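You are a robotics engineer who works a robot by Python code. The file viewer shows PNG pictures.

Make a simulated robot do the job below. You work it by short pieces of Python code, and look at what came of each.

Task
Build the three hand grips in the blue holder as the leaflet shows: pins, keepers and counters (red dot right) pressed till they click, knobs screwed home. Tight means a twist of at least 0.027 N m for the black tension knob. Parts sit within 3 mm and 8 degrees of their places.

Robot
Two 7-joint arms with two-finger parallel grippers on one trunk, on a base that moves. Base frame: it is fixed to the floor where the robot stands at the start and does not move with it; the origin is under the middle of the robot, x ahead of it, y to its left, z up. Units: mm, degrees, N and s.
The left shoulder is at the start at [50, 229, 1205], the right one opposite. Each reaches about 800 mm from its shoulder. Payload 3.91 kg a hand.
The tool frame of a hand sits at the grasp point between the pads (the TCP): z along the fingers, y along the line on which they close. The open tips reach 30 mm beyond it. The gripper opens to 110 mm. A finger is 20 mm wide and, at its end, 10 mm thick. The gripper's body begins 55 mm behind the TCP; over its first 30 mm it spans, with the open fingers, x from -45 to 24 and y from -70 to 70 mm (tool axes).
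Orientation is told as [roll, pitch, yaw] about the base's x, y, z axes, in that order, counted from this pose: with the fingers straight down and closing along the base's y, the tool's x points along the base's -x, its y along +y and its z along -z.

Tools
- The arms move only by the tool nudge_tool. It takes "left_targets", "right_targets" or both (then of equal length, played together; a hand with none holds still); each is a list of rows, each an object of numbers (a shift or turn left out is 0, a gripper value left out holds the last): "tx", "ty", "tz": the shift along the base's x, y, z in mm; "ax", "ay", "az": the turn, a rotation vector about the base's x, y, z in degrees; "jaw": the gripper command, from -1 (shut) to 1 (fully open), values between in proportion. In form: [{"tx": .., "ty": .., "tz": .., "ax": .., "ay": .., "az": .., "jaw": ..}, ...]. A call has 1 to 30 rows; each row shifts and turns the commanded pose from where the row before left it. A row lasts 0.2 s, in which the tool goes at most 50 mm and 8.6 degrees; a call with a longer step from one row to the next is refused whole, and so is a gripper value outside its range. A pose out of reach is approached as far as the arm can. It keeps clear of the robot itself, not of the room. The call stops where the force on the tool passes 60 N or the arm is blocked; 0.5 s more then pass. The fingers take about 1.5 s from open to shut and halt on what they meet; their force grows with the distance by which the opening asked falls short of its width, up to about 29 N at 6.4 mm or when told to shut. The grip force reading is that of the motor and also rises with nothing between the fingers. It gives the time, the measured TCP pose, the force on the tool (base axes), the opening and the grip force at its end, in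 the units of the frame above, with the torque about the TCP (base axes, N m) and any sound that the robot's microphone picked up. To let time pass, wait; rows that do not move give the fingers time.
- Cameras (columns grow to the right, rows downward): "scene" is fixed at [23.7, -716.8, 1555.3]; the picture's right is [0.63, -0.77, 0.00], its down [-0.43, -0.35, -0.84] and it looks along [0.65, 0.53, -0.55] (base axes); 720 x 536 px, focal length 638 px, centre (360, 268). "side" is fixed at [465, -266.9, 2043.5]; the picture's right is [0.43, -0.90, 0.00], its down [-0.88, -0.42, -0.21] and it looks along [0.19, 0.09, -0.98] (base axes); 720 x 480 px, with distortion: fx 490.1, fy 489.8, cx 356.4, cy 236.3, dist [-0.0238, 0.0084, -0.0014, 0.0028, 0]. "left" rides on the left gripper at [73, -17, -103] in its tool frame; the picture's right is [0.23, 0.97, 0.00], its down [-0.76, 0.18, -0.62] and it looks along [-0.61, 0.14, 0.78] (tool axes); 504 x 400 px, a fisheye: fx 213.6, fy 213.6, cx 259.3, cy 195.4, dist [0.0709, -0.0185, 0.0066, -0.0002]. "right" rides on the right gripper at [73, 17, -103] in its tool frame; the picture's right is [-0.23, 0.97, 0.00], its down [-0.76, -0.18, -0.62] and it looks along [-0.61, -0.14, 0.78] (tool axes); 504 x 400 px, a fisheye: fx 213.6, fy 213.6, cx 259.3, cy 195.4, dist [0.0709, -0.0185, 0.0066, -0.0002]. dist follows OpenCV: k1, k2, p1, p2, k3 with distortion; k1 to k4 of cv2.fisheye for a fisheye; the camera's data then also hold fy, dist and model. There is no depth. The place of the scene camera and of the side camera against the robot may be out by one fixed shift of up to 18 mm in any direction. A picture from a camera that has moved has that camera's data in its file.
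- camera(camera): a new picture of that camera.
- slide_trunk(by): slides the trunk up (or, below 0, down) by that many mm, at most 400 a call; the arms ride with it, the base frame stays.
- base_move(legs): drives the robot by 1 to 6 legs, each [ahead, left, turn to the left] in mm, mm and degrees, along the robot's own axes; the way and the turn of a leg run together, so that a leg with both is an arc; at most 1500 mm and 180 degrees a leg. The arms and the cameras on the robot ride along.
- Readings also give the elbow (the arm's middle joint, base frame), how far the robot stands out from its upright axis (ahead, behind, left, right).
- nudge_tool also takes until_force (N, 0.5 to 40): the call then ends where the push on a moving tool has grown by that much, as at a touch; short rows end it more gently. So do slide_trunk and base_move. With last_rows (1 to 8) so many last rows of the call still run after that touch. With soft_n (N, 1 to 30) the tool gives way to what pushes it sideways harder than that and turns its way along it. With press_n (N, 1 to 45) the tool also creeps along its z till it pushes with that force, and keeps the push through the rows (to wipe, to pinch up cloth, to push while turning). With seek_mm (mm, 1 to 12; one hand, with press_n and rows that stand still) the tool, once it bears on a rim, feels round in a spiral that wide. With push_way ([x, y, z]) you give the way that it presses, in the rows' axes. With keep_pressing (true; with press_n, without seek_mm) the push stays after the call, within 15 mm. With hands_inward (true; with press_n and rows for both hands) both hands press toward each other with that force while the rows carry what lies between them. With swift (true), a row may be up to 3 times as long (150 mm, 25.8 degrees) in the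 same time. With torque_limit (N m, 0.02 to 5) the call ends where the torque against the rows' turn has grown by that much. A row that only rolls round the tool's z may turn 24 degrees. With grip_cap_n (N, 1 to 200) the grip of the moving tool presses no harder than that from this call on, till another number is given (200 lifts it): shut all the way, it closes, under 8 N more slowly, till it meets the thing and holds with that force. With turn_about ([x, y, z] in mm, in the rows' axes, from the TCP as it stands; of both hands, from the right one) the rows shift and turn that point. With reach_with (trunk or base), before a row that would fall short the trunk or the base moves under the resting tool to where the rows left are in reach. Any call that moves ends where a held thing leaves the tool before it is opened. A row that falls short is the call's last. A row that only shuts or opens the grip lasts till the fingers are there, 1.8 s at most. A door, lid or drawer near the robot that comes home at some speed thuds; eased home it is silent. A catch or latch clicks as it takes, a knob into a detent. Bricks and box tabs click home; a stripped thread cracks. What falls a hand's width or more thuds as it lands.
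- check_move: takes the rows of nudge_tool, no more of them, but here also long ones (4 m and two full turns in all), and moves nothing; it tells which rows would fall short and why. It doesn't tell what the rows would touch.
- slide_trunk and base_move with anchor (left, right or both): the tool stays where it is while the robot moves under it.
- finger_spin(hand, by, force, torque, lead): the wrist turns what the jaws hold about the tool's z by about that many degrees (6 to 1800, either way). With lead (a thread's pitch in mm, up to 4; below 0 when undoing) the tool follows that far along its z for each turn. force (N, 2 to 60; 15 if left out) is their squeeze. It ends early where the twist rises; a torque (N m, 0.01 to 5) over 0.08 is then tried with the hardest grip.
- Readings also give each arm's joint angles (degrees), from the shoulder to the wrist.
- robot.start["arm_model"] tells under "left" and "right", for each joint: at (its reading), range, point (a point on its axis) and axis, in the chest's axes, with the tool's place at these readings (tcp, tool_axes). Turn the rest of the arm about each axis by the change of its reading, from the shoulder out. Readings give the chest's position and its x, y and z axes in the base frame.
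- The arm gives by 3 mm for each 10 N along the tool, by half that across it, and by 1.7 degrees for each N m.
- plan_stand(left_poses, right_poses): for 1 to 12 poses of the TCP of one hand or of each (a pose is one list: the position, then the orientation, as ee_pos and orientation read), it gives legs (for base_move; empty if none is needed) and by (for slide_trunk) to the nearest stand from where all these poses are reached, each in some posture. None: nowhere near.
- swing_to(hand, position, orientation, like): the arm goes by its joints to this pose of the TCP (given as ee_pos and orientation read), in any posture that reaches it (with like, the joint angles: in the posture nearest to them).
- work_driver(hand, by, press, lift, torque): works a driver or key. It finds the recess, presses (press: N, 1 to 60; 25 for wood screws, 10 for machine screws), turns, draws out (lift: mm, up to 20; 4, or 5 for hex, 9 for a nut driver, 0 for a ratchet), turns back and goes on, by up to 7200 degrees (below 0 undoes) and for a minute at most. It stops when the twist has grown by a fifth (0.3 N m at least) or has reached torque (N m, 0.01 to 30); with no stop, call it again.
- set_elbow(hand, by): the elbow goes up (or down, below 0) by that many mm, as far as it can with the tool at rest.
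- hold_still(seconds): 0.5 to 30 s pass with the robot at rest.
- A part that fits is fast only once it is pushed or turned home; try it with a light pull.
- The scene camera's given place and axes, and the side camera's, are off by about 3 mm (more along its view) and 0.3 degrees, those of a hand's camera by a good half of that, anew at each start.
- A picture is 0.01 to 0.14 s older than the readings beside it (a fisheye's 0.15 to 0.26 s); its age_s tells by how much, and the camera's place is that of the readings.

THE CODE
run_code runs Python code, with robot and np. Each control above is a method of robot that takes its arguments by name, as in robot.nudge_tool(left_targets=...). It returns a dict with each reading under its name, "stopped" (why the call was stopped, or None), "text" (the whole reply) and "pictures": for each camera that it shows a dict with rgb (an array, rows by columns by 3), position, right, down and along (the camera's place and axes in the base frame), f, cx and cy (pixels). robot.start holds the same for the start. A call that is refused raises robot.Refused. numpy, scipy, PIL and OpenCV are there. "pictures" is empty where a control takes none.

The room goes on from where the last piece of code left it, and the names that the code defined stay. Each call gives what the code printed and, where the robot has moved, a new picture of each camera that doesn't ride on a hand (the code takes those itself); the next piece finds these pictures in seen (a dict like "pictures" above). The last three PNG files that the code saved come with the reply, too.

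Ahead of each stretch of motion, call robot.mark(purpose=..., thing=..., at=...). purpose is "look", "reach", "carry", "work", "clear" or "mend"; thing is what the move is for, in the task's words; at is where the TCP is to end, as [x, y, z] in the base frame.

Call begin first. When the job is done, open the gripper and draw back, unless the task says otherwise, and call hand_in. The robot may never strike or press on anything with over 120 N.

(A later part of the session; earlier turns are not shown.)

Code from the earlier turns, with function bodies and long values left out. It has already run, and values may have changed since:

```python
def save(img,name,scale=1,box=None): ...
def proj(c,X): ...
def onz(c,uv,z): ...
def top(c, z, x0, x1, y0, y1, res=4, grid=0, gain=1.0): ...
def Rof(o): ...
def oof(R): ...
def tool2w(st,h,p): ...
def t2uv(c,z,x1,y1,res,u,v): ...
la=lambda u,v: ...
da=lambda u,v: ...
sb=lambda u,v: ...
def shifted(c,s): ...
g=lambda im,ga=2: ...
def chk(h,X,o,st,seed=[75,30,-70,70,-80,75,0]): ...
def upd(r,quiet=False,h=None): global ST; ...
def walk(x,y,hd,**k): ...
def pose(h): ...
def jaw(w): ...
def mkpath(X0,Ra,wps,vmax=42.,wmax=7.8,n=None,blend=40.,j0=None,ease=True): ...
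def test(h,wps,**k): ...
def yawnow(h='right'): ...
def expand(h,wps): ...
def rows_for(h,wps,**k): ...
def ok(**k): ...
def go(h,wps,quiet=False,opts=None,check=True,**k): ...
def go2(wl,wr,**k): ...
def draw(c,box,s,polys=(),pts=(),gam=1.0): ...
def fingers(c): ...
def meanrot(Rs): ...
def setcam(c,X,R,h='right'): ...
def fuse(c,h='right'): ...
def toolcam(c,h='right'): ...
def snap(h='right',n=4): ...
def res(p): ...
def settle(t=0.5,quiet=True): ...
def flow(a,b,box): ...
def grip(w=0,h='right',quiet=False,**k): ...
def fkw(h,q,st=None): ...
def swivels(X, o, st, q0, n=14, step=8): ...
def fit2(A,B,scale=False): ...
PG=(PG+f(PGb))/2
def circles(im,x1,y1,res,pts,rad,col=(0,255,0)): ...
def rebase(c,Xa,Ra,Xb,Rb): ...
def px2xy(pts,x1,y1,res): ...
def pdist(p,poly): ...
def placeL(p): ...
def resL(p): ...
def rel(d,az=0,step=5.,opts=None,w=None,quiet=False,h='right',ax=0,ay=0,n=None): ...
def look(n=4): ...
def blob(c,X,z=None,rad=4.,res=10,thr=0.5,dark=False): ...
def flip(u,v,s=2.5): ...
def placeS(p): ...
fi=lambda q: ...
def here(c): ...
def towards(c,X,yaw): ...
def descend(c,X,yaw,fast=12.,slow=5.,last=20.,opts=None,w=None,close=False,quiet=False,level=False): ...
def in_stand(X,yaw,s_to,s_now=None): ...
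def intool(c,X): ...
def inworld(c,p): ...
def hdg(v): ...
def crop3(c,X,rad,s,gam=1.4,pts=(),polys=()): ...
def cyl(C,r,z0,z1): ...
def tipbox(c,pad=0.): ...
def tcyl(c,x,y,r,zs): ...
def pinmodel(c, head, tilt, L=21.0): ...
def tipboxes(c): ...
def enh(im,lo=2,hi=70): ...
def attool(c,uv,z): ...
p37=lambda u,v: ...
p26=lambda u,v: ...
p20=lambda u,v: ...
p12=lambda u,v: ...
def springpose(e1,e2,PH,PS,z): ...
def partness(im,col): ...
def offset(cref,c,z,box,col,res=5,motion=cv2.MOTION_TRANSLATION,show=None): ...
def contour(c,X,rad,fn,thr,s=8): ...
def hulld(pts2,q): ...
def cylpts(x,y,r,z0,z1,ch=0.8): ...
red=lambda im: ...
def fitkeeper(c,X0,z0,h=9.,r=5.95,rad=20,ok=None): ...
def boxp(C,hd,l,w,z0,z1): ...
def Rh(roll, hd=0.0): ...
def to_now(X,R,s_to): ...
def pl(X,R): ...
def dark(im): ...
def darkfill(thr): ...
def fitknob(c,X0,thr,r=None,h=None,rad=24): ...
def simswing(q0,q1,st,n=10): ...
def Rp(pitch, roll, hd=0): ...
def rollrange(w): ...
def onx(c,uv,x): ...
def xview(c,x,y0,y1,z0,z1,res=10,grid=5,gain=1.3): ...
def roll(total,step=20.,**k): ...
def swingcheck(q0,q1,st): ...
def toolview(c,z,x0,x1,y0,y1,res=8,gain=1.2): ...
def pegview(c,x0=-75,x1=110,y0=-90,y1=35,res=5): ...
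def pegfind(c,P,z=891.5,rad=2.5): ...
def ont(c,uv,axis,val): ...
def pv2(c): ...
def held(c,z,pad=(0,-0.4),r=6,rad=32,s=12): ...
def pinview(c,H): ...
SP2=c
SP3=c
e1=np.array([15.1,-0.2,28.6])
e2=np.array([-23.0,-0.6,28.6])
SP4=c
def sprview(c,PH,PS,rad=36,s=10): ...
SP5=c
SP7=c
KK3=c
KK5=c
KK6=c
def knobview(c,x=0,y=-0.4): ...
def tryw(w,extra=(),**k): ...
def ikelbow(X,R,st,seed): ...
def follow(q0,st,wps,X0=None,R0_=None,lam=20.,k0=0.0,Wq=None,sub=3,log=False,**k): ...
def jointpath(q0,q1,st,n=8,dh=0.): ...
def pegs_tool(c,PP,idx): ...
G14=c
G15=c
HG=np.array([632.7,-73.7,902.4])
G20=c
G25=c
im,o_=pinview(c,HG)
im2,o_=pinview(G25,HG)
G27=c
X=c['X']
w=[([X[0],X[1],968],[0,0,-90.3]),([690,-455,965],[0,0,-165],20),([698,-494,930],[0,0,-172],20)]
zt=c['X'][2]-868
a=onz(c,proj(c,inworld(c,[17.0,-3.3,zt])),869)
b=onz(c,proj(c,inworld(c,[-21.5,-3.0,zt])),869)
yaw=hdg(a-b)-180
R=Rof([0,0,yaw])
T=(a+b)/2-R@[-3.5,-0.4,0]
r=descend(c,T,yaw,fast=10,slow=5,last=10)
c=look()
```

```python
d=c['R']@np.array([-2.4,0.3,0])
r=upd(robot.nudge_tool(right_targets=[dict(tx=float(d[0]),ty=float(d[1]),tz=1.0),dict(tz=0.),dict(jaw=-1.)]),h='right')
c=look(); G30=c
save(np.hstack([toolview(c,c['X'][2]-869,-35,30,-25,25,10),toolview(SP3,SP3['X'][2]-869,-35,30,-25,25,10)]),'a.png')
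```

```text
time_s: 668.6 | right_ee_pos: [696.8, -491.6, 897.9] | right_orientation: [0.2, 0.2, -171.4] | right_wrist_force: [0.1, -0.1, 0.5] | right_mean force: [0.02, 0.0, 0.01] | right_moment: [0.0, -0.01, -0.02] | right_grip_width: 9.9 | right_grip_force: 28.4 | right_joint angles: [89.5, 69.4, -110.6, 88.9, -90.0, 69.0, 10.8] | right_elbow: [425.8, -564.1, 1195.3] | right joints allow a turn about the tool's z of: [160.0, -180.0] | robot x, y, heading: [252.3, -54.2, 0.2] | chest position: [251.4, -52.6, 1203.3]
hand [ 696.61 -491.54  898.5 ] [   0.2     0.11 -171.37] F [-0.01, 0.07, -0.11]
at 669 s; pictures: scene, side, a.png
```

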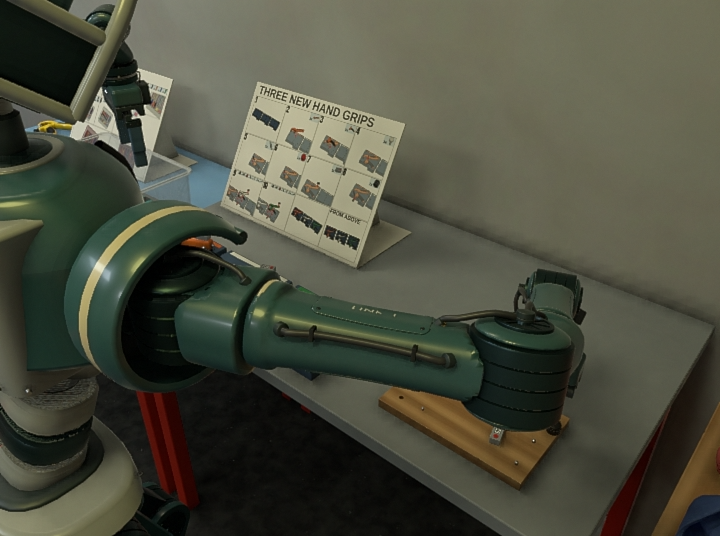

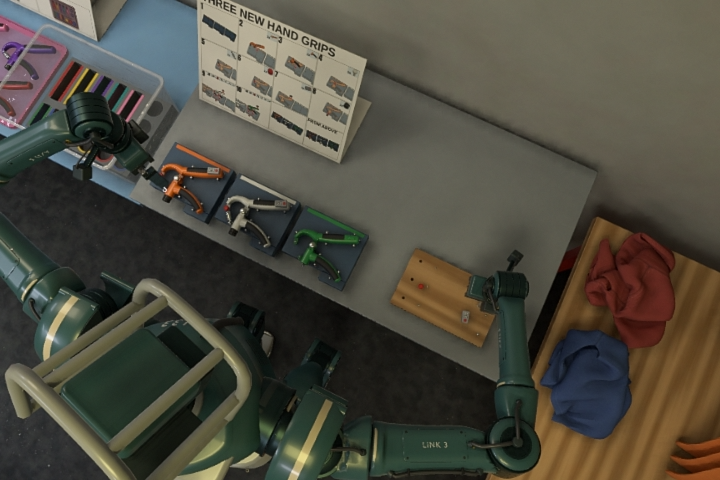

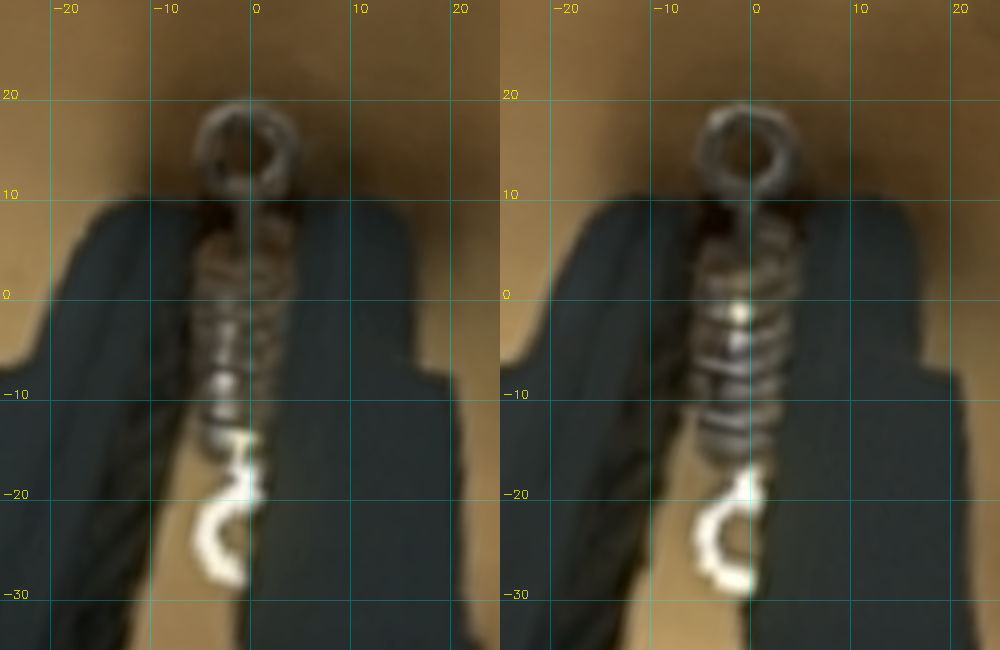

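```python
e1=np.array([15.3,-0.2,29.]); e2=np.array([-22.6,-0.5,29.])
PHg=np.array([622.8,-32.0]); PSg=np.array([595.0,-56.7])
T,yaw=springpose(e1,e2,PHg,PSg,900); print(T,yaw)
robot.mark(purpose='carry',thing='spring',at=[float(T[0]),float(T[1]),918.])
X=c['X']
w=[([X[0],X[1],930],[0,0,-171.4]),([X[0]-8,X[1]+45,964],[0,0,-168]),([T[0]+8,T[1]-40,964],[0,0,yaw-2]),([T[0],T[1],940],[0,0,yaw])]
r=go('right',w,vmax=38,blend=25)
c=look(); G31=c
im,o_=sprview(c,PHg,PSg); save(im,'a.png')
im=top(c,900,580,650,-85,-15,res=12,grid=5,gain=1.5); im=circles(im,650,-15,12,[PHg,PSg],1.8); save(im,'b.png')
print(inworld(c,e1),inworld(c,e2))
```

```text
[611.84 -42.16 929.  ] -137.92573648578815
time_s: 672.6 | right_ee_pos: [614.6, -40.5, 941.2] | right_orientation: [0.2, -0.3, -138.2] | right_wrist_force: [0.9, -0.1, 0.9] | right_moment: [-0.03, -0.01, 0.03] | right_grip_width: 9.9 | right_grip_force: 28.9 | right_joint angles: [90.3, 12.9, -104.2, 104.9, -93.3, 76.6, 50.5] | right_elbow: [609.2, -332.7, 1203.8] | right joints allow a turn about the tool's z of: [120.0, -220.0] | robot x, y, heading: [252.3, -54.2, 0.2] | chest position: [250.9, -53.4, 1206.1]
hand [614.63 -41.13 941.36] [   0.14   -0.28 -138.16] F [-0.05, -0.02, -0.23]
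[625.84 -30.92 912.29] [597.4  -55.98 912.47]
at 673 s; pictures: scene, side, a.png, b.png
```

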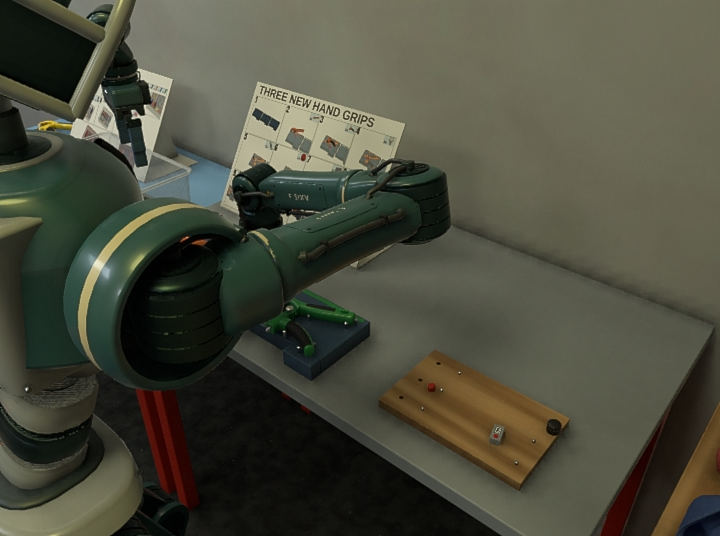

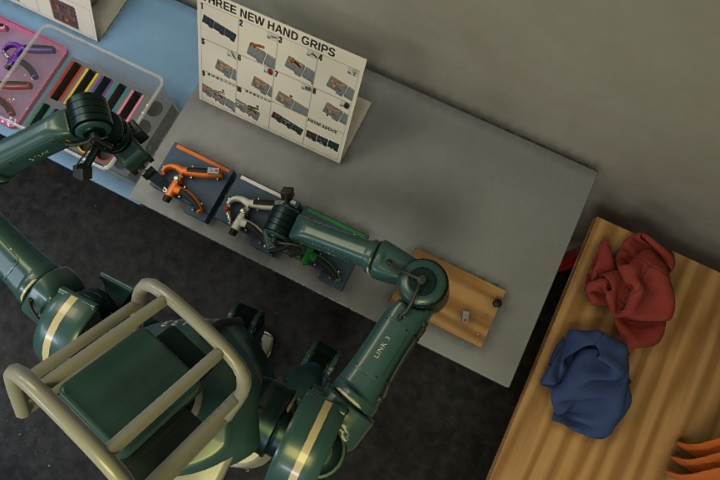

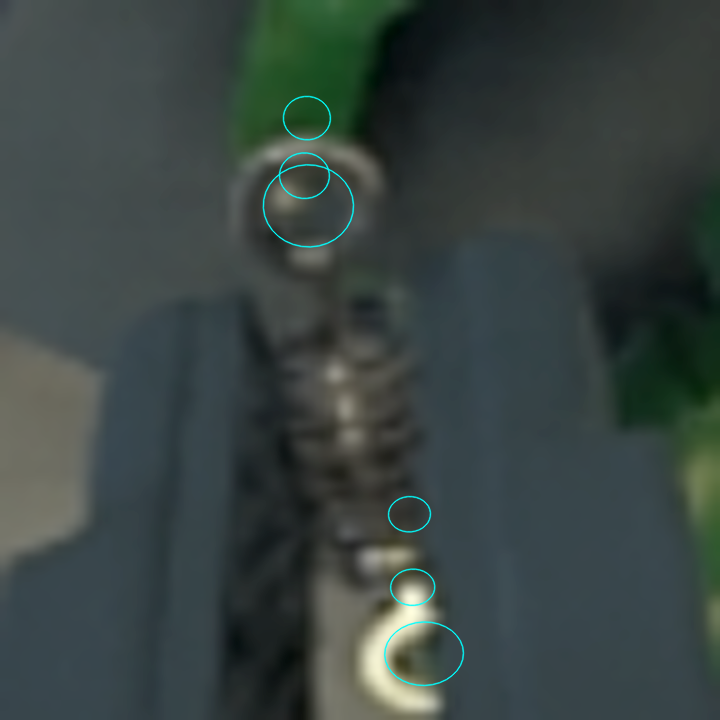

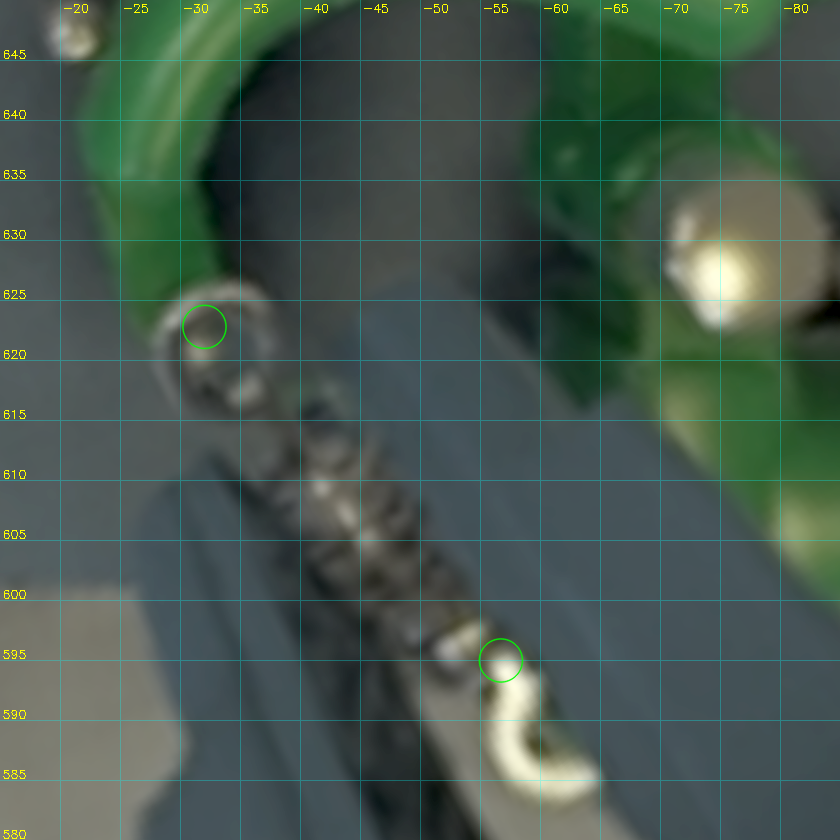

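```python
for n in ['G14','G20','G24','G27']:
    print(n,offset(globals()[n],c,893,(628,675,-62,-15),'green'))
ims=[]
for cc_ in (G14,G20,G27):
    im=top(cc_,899.5,585,635,-65,-22,res=11,grid=5,gain=1.5); im=circles(im,635,-22,11,[PHg,PSg],1.8); ims.append(im)
save(np.hstack(ims),'a.png')
im,o_=sprview(SP4,np.array([624.3,158.6]),np.array([597,133.9]))
im2,o_=sprview(SP5,np.array([624.3,158.6]),np.array([597,133.9]))
save(np.hstack([im,im2]),'b.png')
for nm,cc_,PP in (('G27',G27,PG),('G31',c,PG),('G14',G14,PG),('G20',G20,PG)):
    print(nm,[np.round(pegfind(cc_,PP[i]+[0.5,1.5])[:2],1) for i in (0,1)])
```

```text
G14 (array([-0.39,  0.71], dtype=float32), 0.969)
G20 (array([0.09, 0.58], dtype=float32), 0.987)
G24 (array([-1.83,  0.32], dtype=float32), 0.986)
G27 (array([-2.5 ,  0.73], dtype=float32), 0.984)
G27 [array([646.4, -22.9]), array([678. , -89.4])]
G31 [array([644.8, -21.7]), array([676.4, -88.4])]
G14 [array([644.7, -24.3]), array([677.3, -88.8])]
G20 [array([645.9, -22.3]), array([677. , -89.4])]
at 673 s; pictures: a.png, b.png
```

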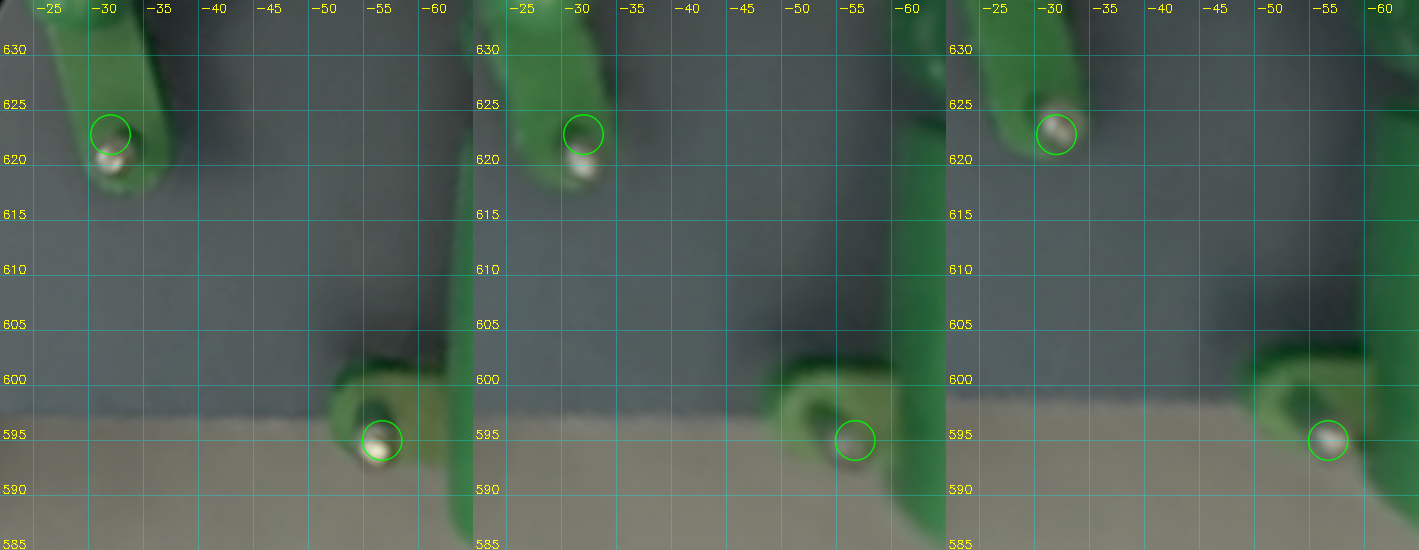

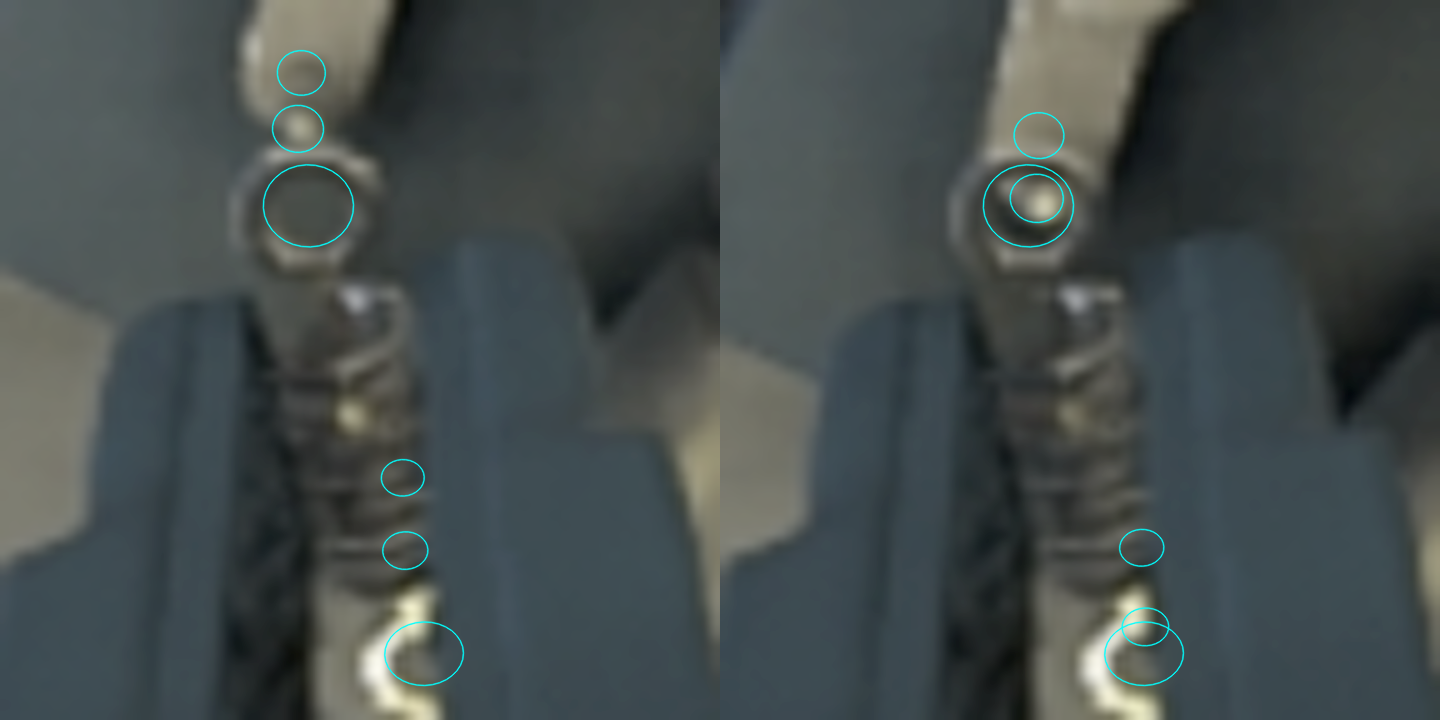

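```python
PHg=np.array([620.9,-31.5]); PSg=np.array([593.5,-55.7])
r=upd(robot.nudge_tool(right_targets=[dict(tx=-2.8,ty=0.4,tz=-4.),dict(tz=-4.)],until_force=2.5),h='right')
c=look(); G32=c
o,cc=offset(G31,c,893,(630,675,-62,-15),'green'); print(o,cc)
im,o_=sprview(c,PHg+o,PSg+o); save(im,'a.png')
print(inworld(c,e1)[:2]-PHg-o,inworld(c,e2)[:2]-PSg-o,inworld(c,e1)[2])
```

```text
time_s: 673.9 | right_ee_pos: [611.4, -43.0, 933.5] | right_orientation: [0.2, -0.3, -138.2] | right_wrist_force: [0.0, 0.0, 0.4] | right_moment: [0.01, 0.0, 0.0] | right_grip_width: 9.9 | right_grip_force: 28.6 | right_joint angles: [89.6, 12.9, -104.8, 105.4, -94.2, 76.1, 51.2] | right_elbow: [606.3, -335.9, 1200.7] | right joints allow a turn about the tool's z of: [120.0, -220.0] | robot x, y, heading: [252.3, -54.2, 0.2] | chest position: [251.0, -53.4, 1206.1]
hand [611.12 -42.56 934.45] [   0.21   -0.35 -138.17] F [-0.17, -0.14, -0.01]
[ 0.64 -1.02] 0.999
[0.79 0.11] [-0.25 -0.74] 905.3510778639974
at 674 s; pictures: scene, side, a.png
```

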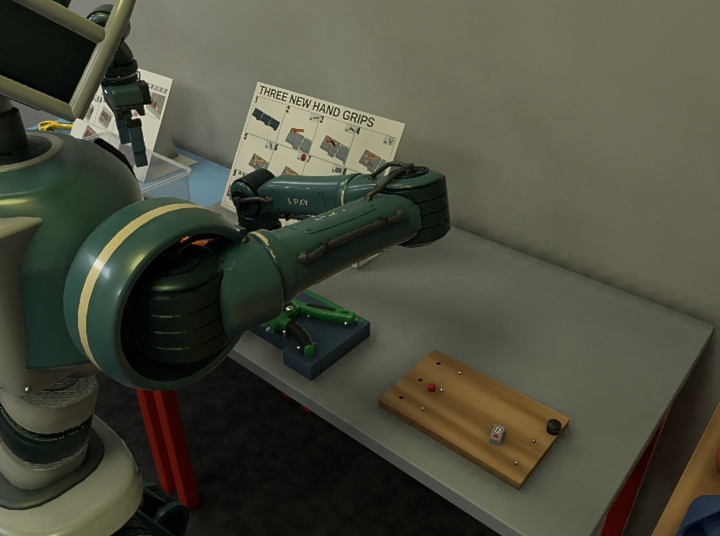

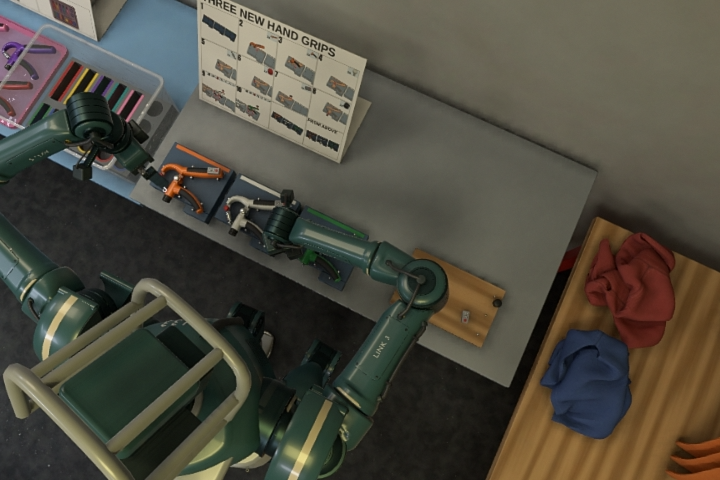

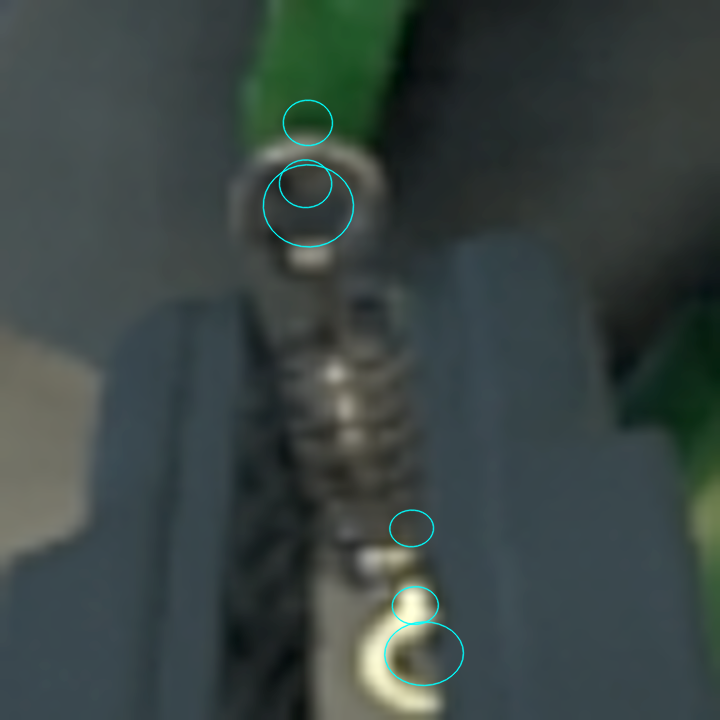

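```python
r=upd(robot.nudge_tool(right_targets=[dict(tx=-0.2,ty=0.3,tz=-2.)]+[dict(tz=-1.5)]*4+[dict(tz=-2.)]*5,until_force=2.5),h='right'); print(r['stopped'])
c=look(); G33=c
o,cc=offset(G31,c,893,(630,675,-62,-15),'green'); print(o,cc)
im,o_=sprview(c,PHg+o,PSg+o); im2,o_=sprview(SP7,np.array([624.3,158.6]),np.array([597,133.9])); save(np.hstack([im,im2]),'a.png')
print(inworld(c,e1)[:2]-PHg-o,inworld(c,e2)[:2]-PSg-o,inworld(c,e1)[2])
```

```text
time_s: 677.0 | right_ee_pos: [610.9, -40.9, 919.2] | right_orientation: [0.2, -0.2, -138.2] | right_wrist_force: [0.5, -0.3, 1.6] | right_moment: [0.04, -0.02, 0.0] | right_grip_width: 9.9 | right_grip_force: 28.8 | right_joint angles: [88.1, 12.3, -106.1, 104.5, -96.1, 74.9, 51.4] | right_elbow: [609.5, -327.8, 1190.7] | right joints allow a turn about the tool's z of: [120.0, -220.0] | robot x, y, heading: [252.3, -54.2, 0.2] | chest position: [250.9, -53.4, 1206.0] | stopped in row 10 (right hand): the force on the tool changed by as much as was asked; the commanded pose now lies on the row's line, as far along as the tool got
stopped in row 10 (right hand): the force on the tool changed by as much as was asked; the commanded pose now lies on the row's line, as far along as the tool got
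hand [609.88 -41.03 919.28] [   0.16   -0.24 -138.14] F [0.45, 0.07, 1.8]
[0.19 0.13] 0.998
[0.01 0.55] [-1.01 -0.31] 890.2164624792387
at 678 s; pictures: scene, side, a.png
```

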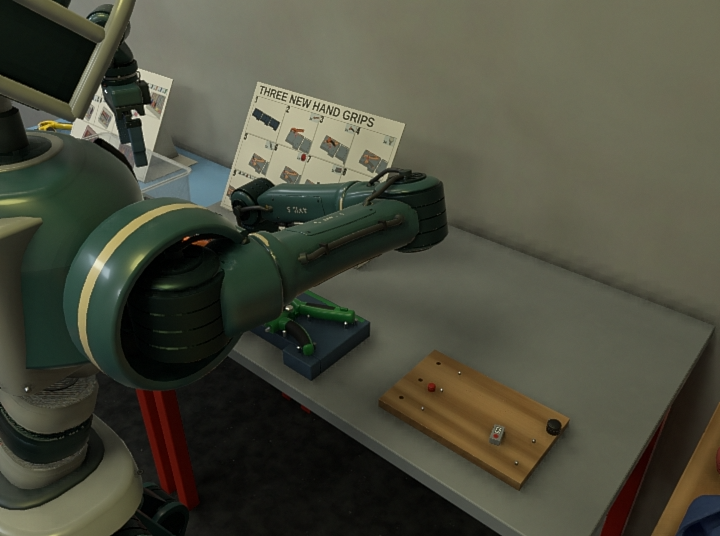

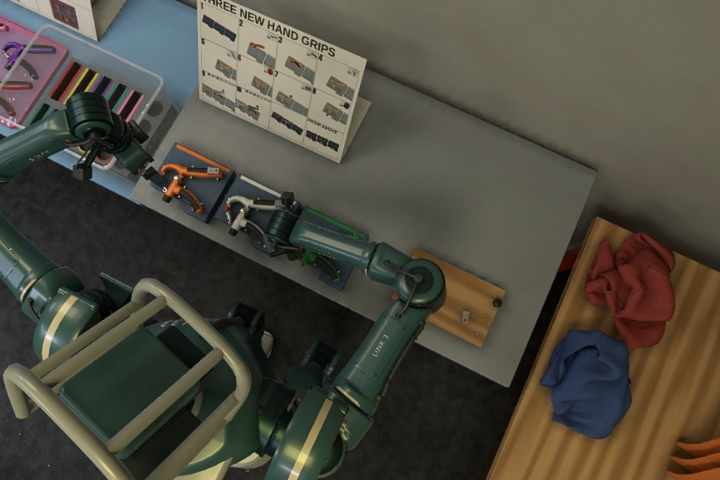

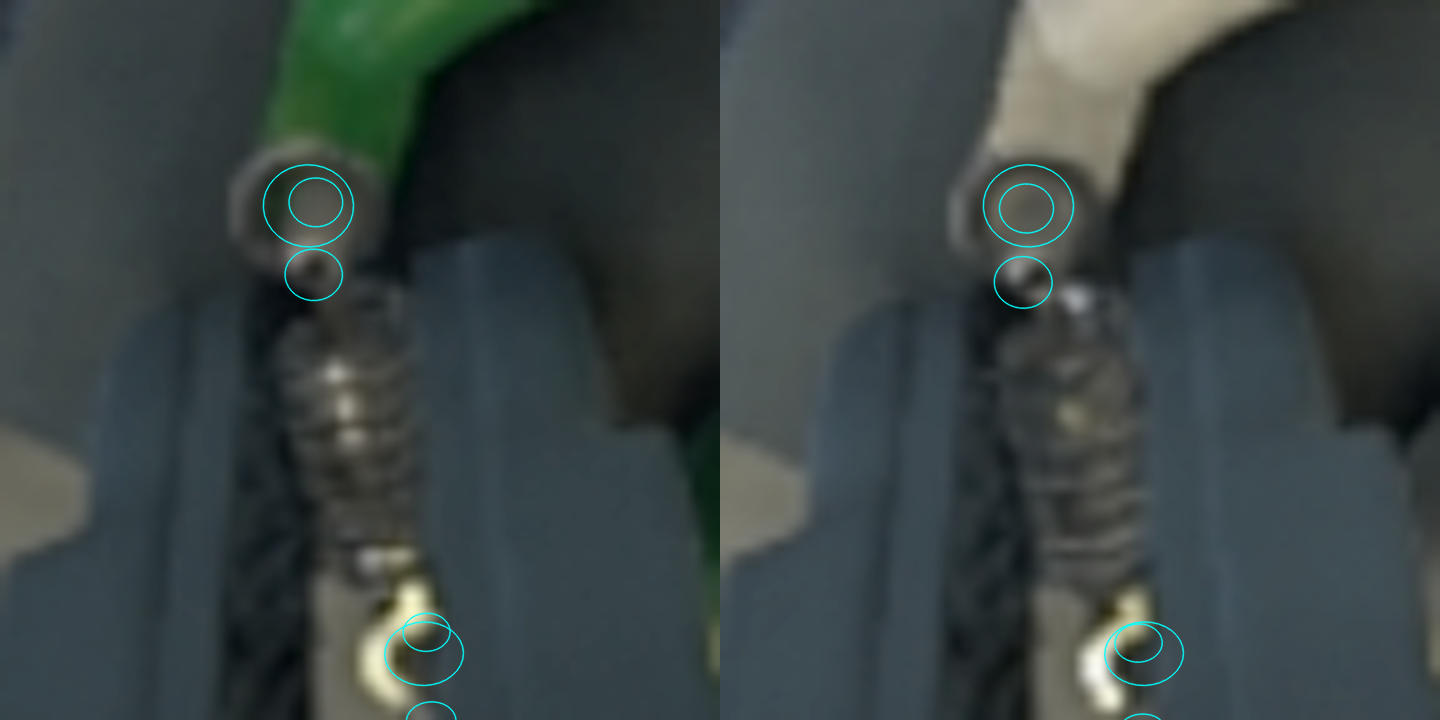

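```python
robot.mark(purpose='clear',thing='spring',at=[610.,-41.,950.])
r=upd(robot.nudge_tool(right_targets=[dict(jaw=jaw(13.8)),dict(tz=4.),dict(tz=10.),dict(tz=16.)]),h='right')
c=snap(); G34=c; print(c['X'])
im=top(c,892,580,650,-85,-15,res=12,grid=5,gain=1.6); save(im,'a.png')
D2=snap('side',4)
save(top(D2,872,560,720,-180,0,res=6,grid=10,gain=1.3),'b.png')
for n in ['KK1','KK2','KK3','KK4','KK5','KK6','KK7','KK8','KK9']:
    if n in globals(): print(n,globals()[n]['X'],oof(globals()[n]['R']),globals()[n]['w'])
print(fitkeeper(G15,[658.5,-348],863.8))
```

```text
time_s: 678.9 | right_ee_pos: [610.4, -40.7, 947.7] | right_orientation: [-0.2, -0.1, -138.2] | right_wrist_force: [-0.5, -0.7, 0.4] | right_moment: [-0.02, 0.0, 0.0] | right_grip_width: 13.9 | right_grip_force: 0.1 | right_joint angles: [90.7, 13.3, -103.2, 106.2, -92.7, 77.1, 51.1] | right_elbow: [606.2, -336.5, 1203.1] | right joints allow a turn about the tool's z of: [120.0, -220.0] | robot x, y, heading: [252.3, -54.2, 0.2] | chest position: [251.0, -53.4, 1206.0]
[610.79 -41.24 948.05]
KK1 [ 672.34 -451.21  936.16] [   0.07    0.12 -137.77] 20.8
KK2 [ 672.12 -454.14  898.65] [  -0.03    0.09 -152.13] 19.0
KK3 [ 672.6  -453.01  896.93] [   0.01    0.11 -152.13] 11.2
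KK4 [622.75 156.61 948.83] [  -0.03   -0.27 -138.27] 11.2
KK5 [626.27 157.67 935.33] [  -0.06   -0.26 -138.32] 11.2
KK6 [623.89 158.75 923.06] [   0.25   -0.3  -138.45] 11.2
(array([ 658.39, -352.14]), np.float64(0.3896482100896037))
at 679 s; pictures: scene, side, a.png, b.png
```

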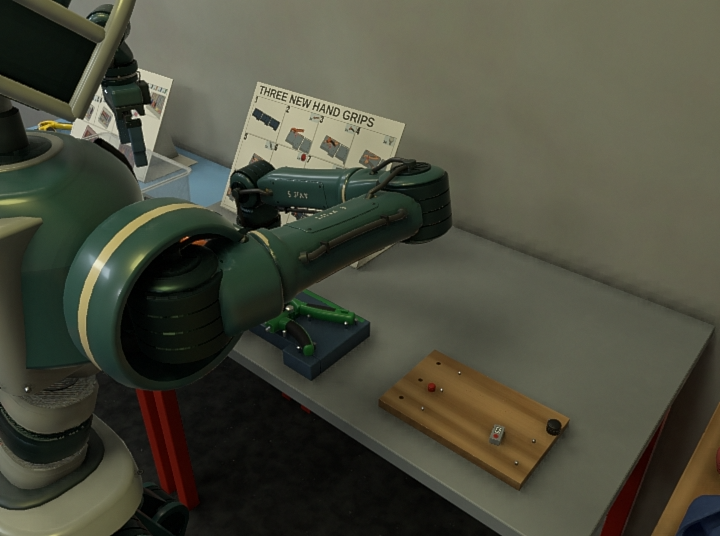

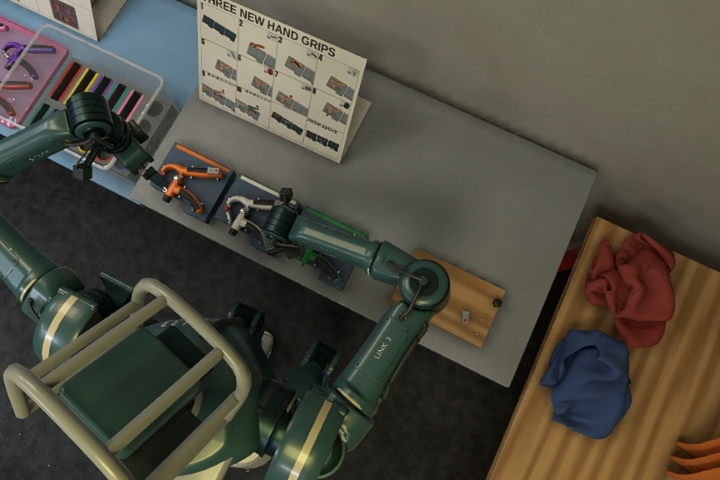

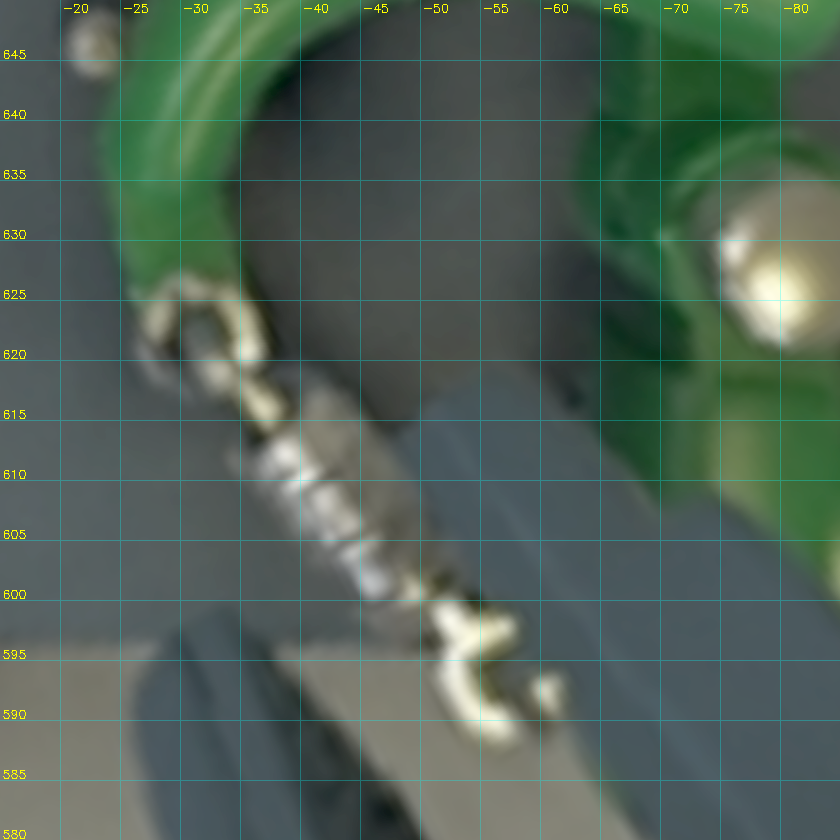

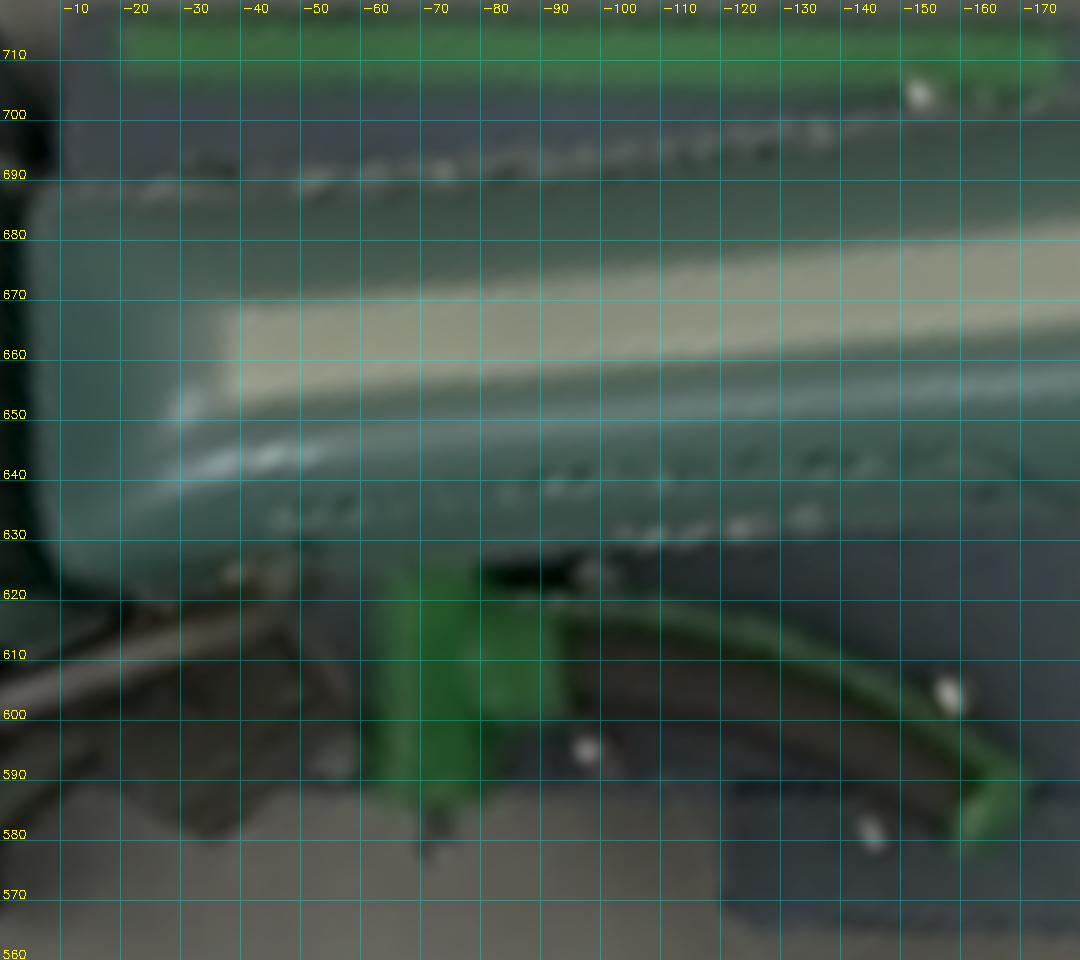

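```python
X=c['X']
robot.mark(purpose='reach',thing='keeper',at=[658.5,-350.5,897.5])
w=[([X[0]+6,X[1]-35,966],[0,0,-132]),([653,-320,960],[0,0,-83],19),([658.5,-350.3,926],[0,0,-78],19)]
r=go('right',w,vmax=36,blend=25)
c=look(); G35=c
k,e=fitkeeper(c,[658.5,-350.5],863.8); print(k,e)
im,o_=crop3(c,np.r_[k,868],30,12,gam=1.4,polys=cyl(k,5.95,863.8,872.8)); save(im,'a.png')
save(toolview(c,c['X'][2]-872.8,-35,25,-30,30,10),'b.png')
```

```text
time_s: 681.5 | right_ee_pos: [660.1, -349.8, 925.5] | right_orientation: [0.2, -0.1, -77.9] | right_wrist_force: [0.0, 0.6, -0.2] | right_moment: [-0.01, -0.03, 0.03] | right_grip_width: 19.0 | right_grip_force: 0.1 | right_joint angles: [94.9, 63.4, -113.2, 111.6, -95.2, 71.6, -53.6] | right_elbow: [454.4, -550.5, 1212.1] | right joints allow a turn about the tool's z of: [220.0, -110.0] | robot x, y, heading: [252.3, -54.2, 0.2] | chest position: [251.0, -53.3, 1205.7]
hand [ 659.74 -350.22  925.87] [  0.25  -0.17 -77.91] F [0.08, 0.24, -0.13]
[ 658.45 -349.92] 0.29715865442081224
at 682 s; pictures: scene, side, a.png, b.png
```

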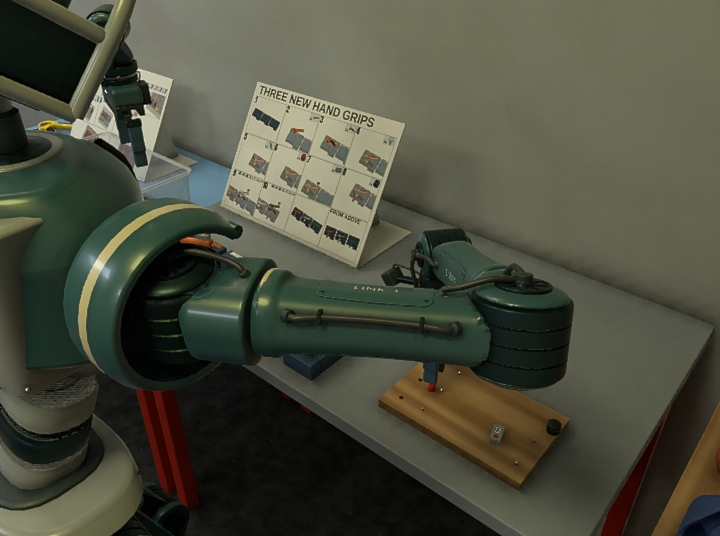

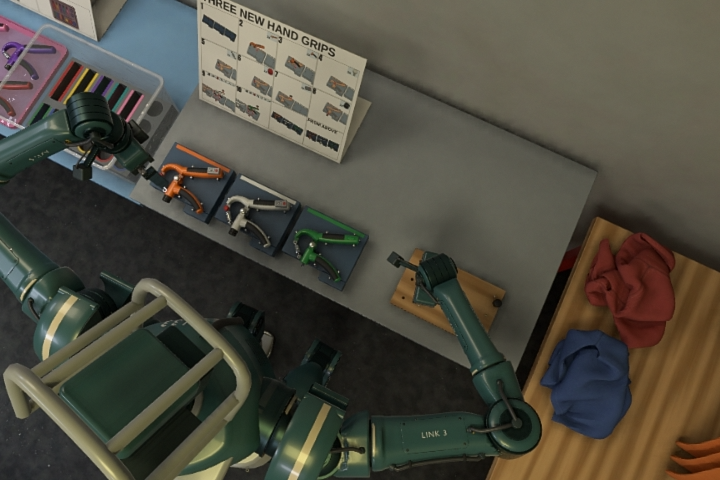

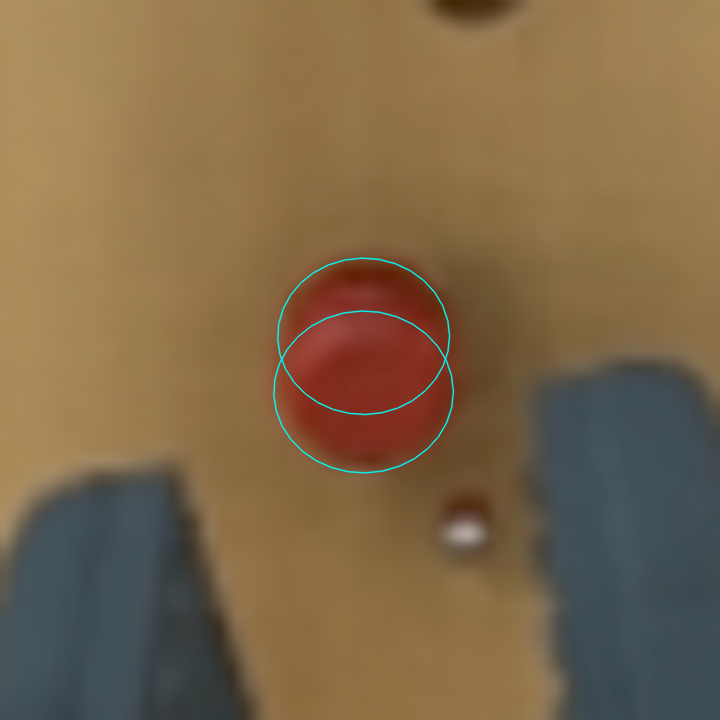

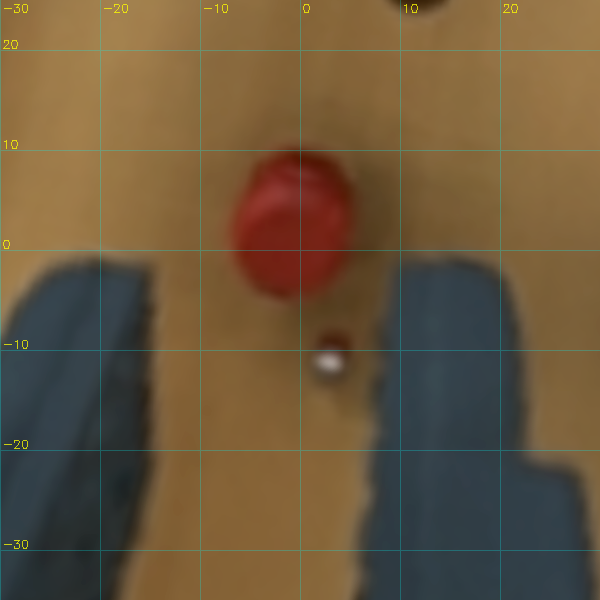

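```python
R=Rof([0,0,-78]); T=np.r_[k,897.9]-R@[0,-0.4,0]; 
T[:2]+= (c['X'][:2]-[658.5,-350.3])*0.45; print(T)
r=descend(c,T,-78,fast=9,slow=5,last=10)
c=look(); G36=c
k2,e=fitkeeper(c,k,863.8); print(k2,e,intool(c,np.r_[k2,868]))
im,o_=crop3(c,np.r_[k2,868],30,12,gam=1.4,polys=cyl(k2,5.95,863.8,872.8)); save(im,'a.png')
```

```text
[ 659.4 -349.8  897.9]
time_s: 683.0 | right_ee_pos: [659.4, -351.0, 897.3] | right_orientation: [0.2, -0.1, -78.0] | right_wrist_force: [-0.2, 0.4, 0.4] | right_moment: [-0.01, 0.0, 0.01] | right_grip_width: 19.0 | right_grip_force: 0.1 | right_joint angles: [91.3, 62.2, -114.3, 110.1, -97.9, 68.1, -52.8] | right_elbow: [461.2, -547.6, 1201.1] | right joints allow a turn about the tool's z of: [220.0, -120.0] | robot x, y, heading: [252.3, -54.2, 0.2] | chest position: [251.0, -53.4, 1205.7]
hand [ 659.91 -351.03  898.74] [  0.25  -0.12 -77.94] F [-0.15, 0.53, -0.4]
[ 659.78 -351.69] 0.6899586516915406 [-0.55 -0.4  30.74]
at 684 s; pictures: scene, side, a.png
```

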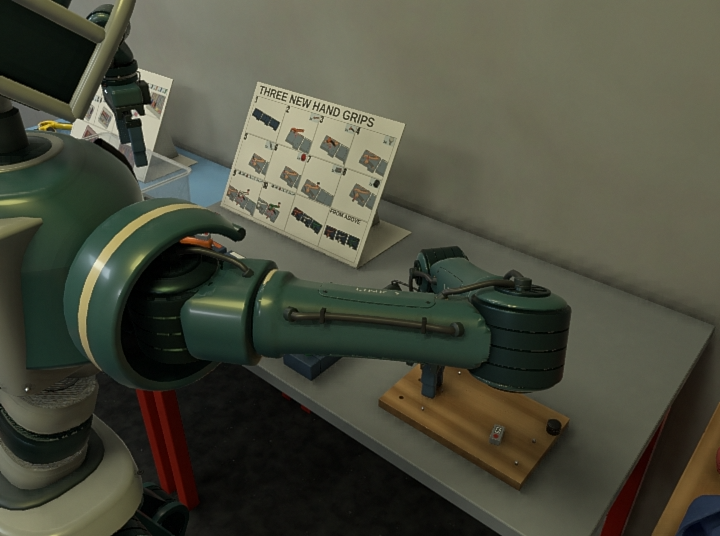

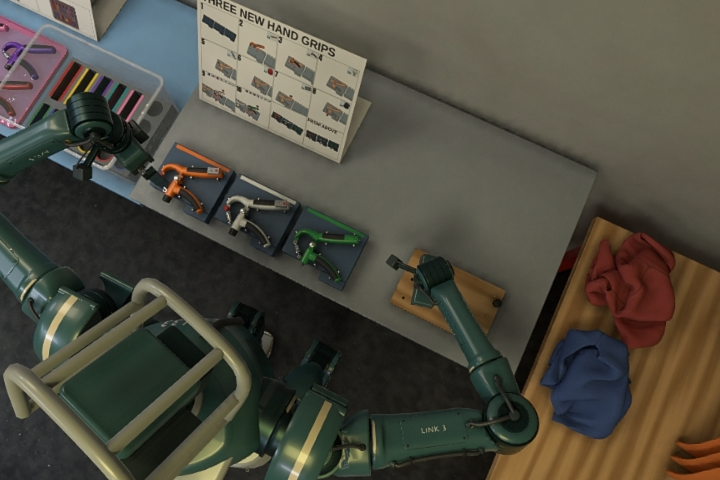

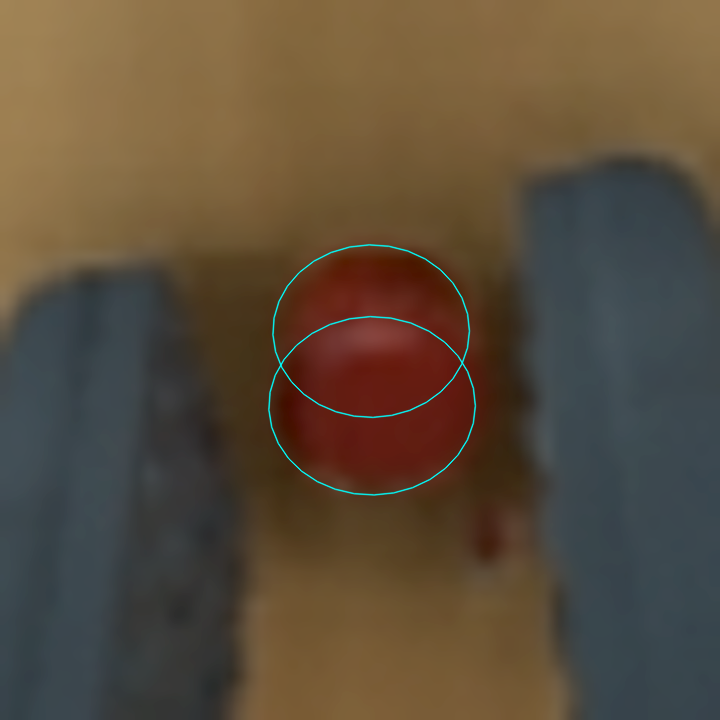

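```python
r=grip(0)
c=look(); G37=c
KT=np.array([0,-0.4,c['X'][2]-863.8])
def kv(c_,KT): return crop3(c_,inworld(c_,[0,0,30]),26,14,gam=1.5,polys=tcyl(c_,KT[0],KT[1],5.95,[KT[2],KT[2]-9]))[0]
save(np.hstack([kv(c,[0,-0.4,34]),kv(KK3,[0,-0.4,34])]),'a.png')
ims=[]
for cc_ in (KK5,KK6):
    ims.append(crop3(cc_,inworld(cc_,[0,0,30]),26,14,gam=1.5,polys=tcyl(cc_,0,-0.4,5.95,[34,25])+cyl([624.3,158.6],1.8,889,900))[0])
save(np.hstack(ims),'b.png')
```

```text
time_s: 684.1 | right_ee_pos: [657.7, -351.8, 898.5] | right_orientation: [0.3, -0.1, -78.0] | right_wrist_force: [-0.2, 0.8, -0.5] | right_mean force: [0.19, -0.24, -0.18] | right_moment: [-0.01, 0.04, -0.04] | right_grip_width: 11.1 | right_grip_force: 29.0 | right_joint angles: [91.4, 62.2, -114.2, 110.2, -97.9, 68.1, -52.8] | right_elbow: [461.2, -547.6, 1201.1] | right joints allow a turn about the tool's z of: [220.0, -120.0] | robot x, y, heading: [252.3, -54.2, 0.2] | chest position: [251.0, -53.4, 1205.7]
hand [ 658.98 -351.43  899.14] [  0.26  -0.12 -77.99] F [0.01, 0.05, -0.13]
at 685 s; pictures: scene, side, a.png, b.png
```

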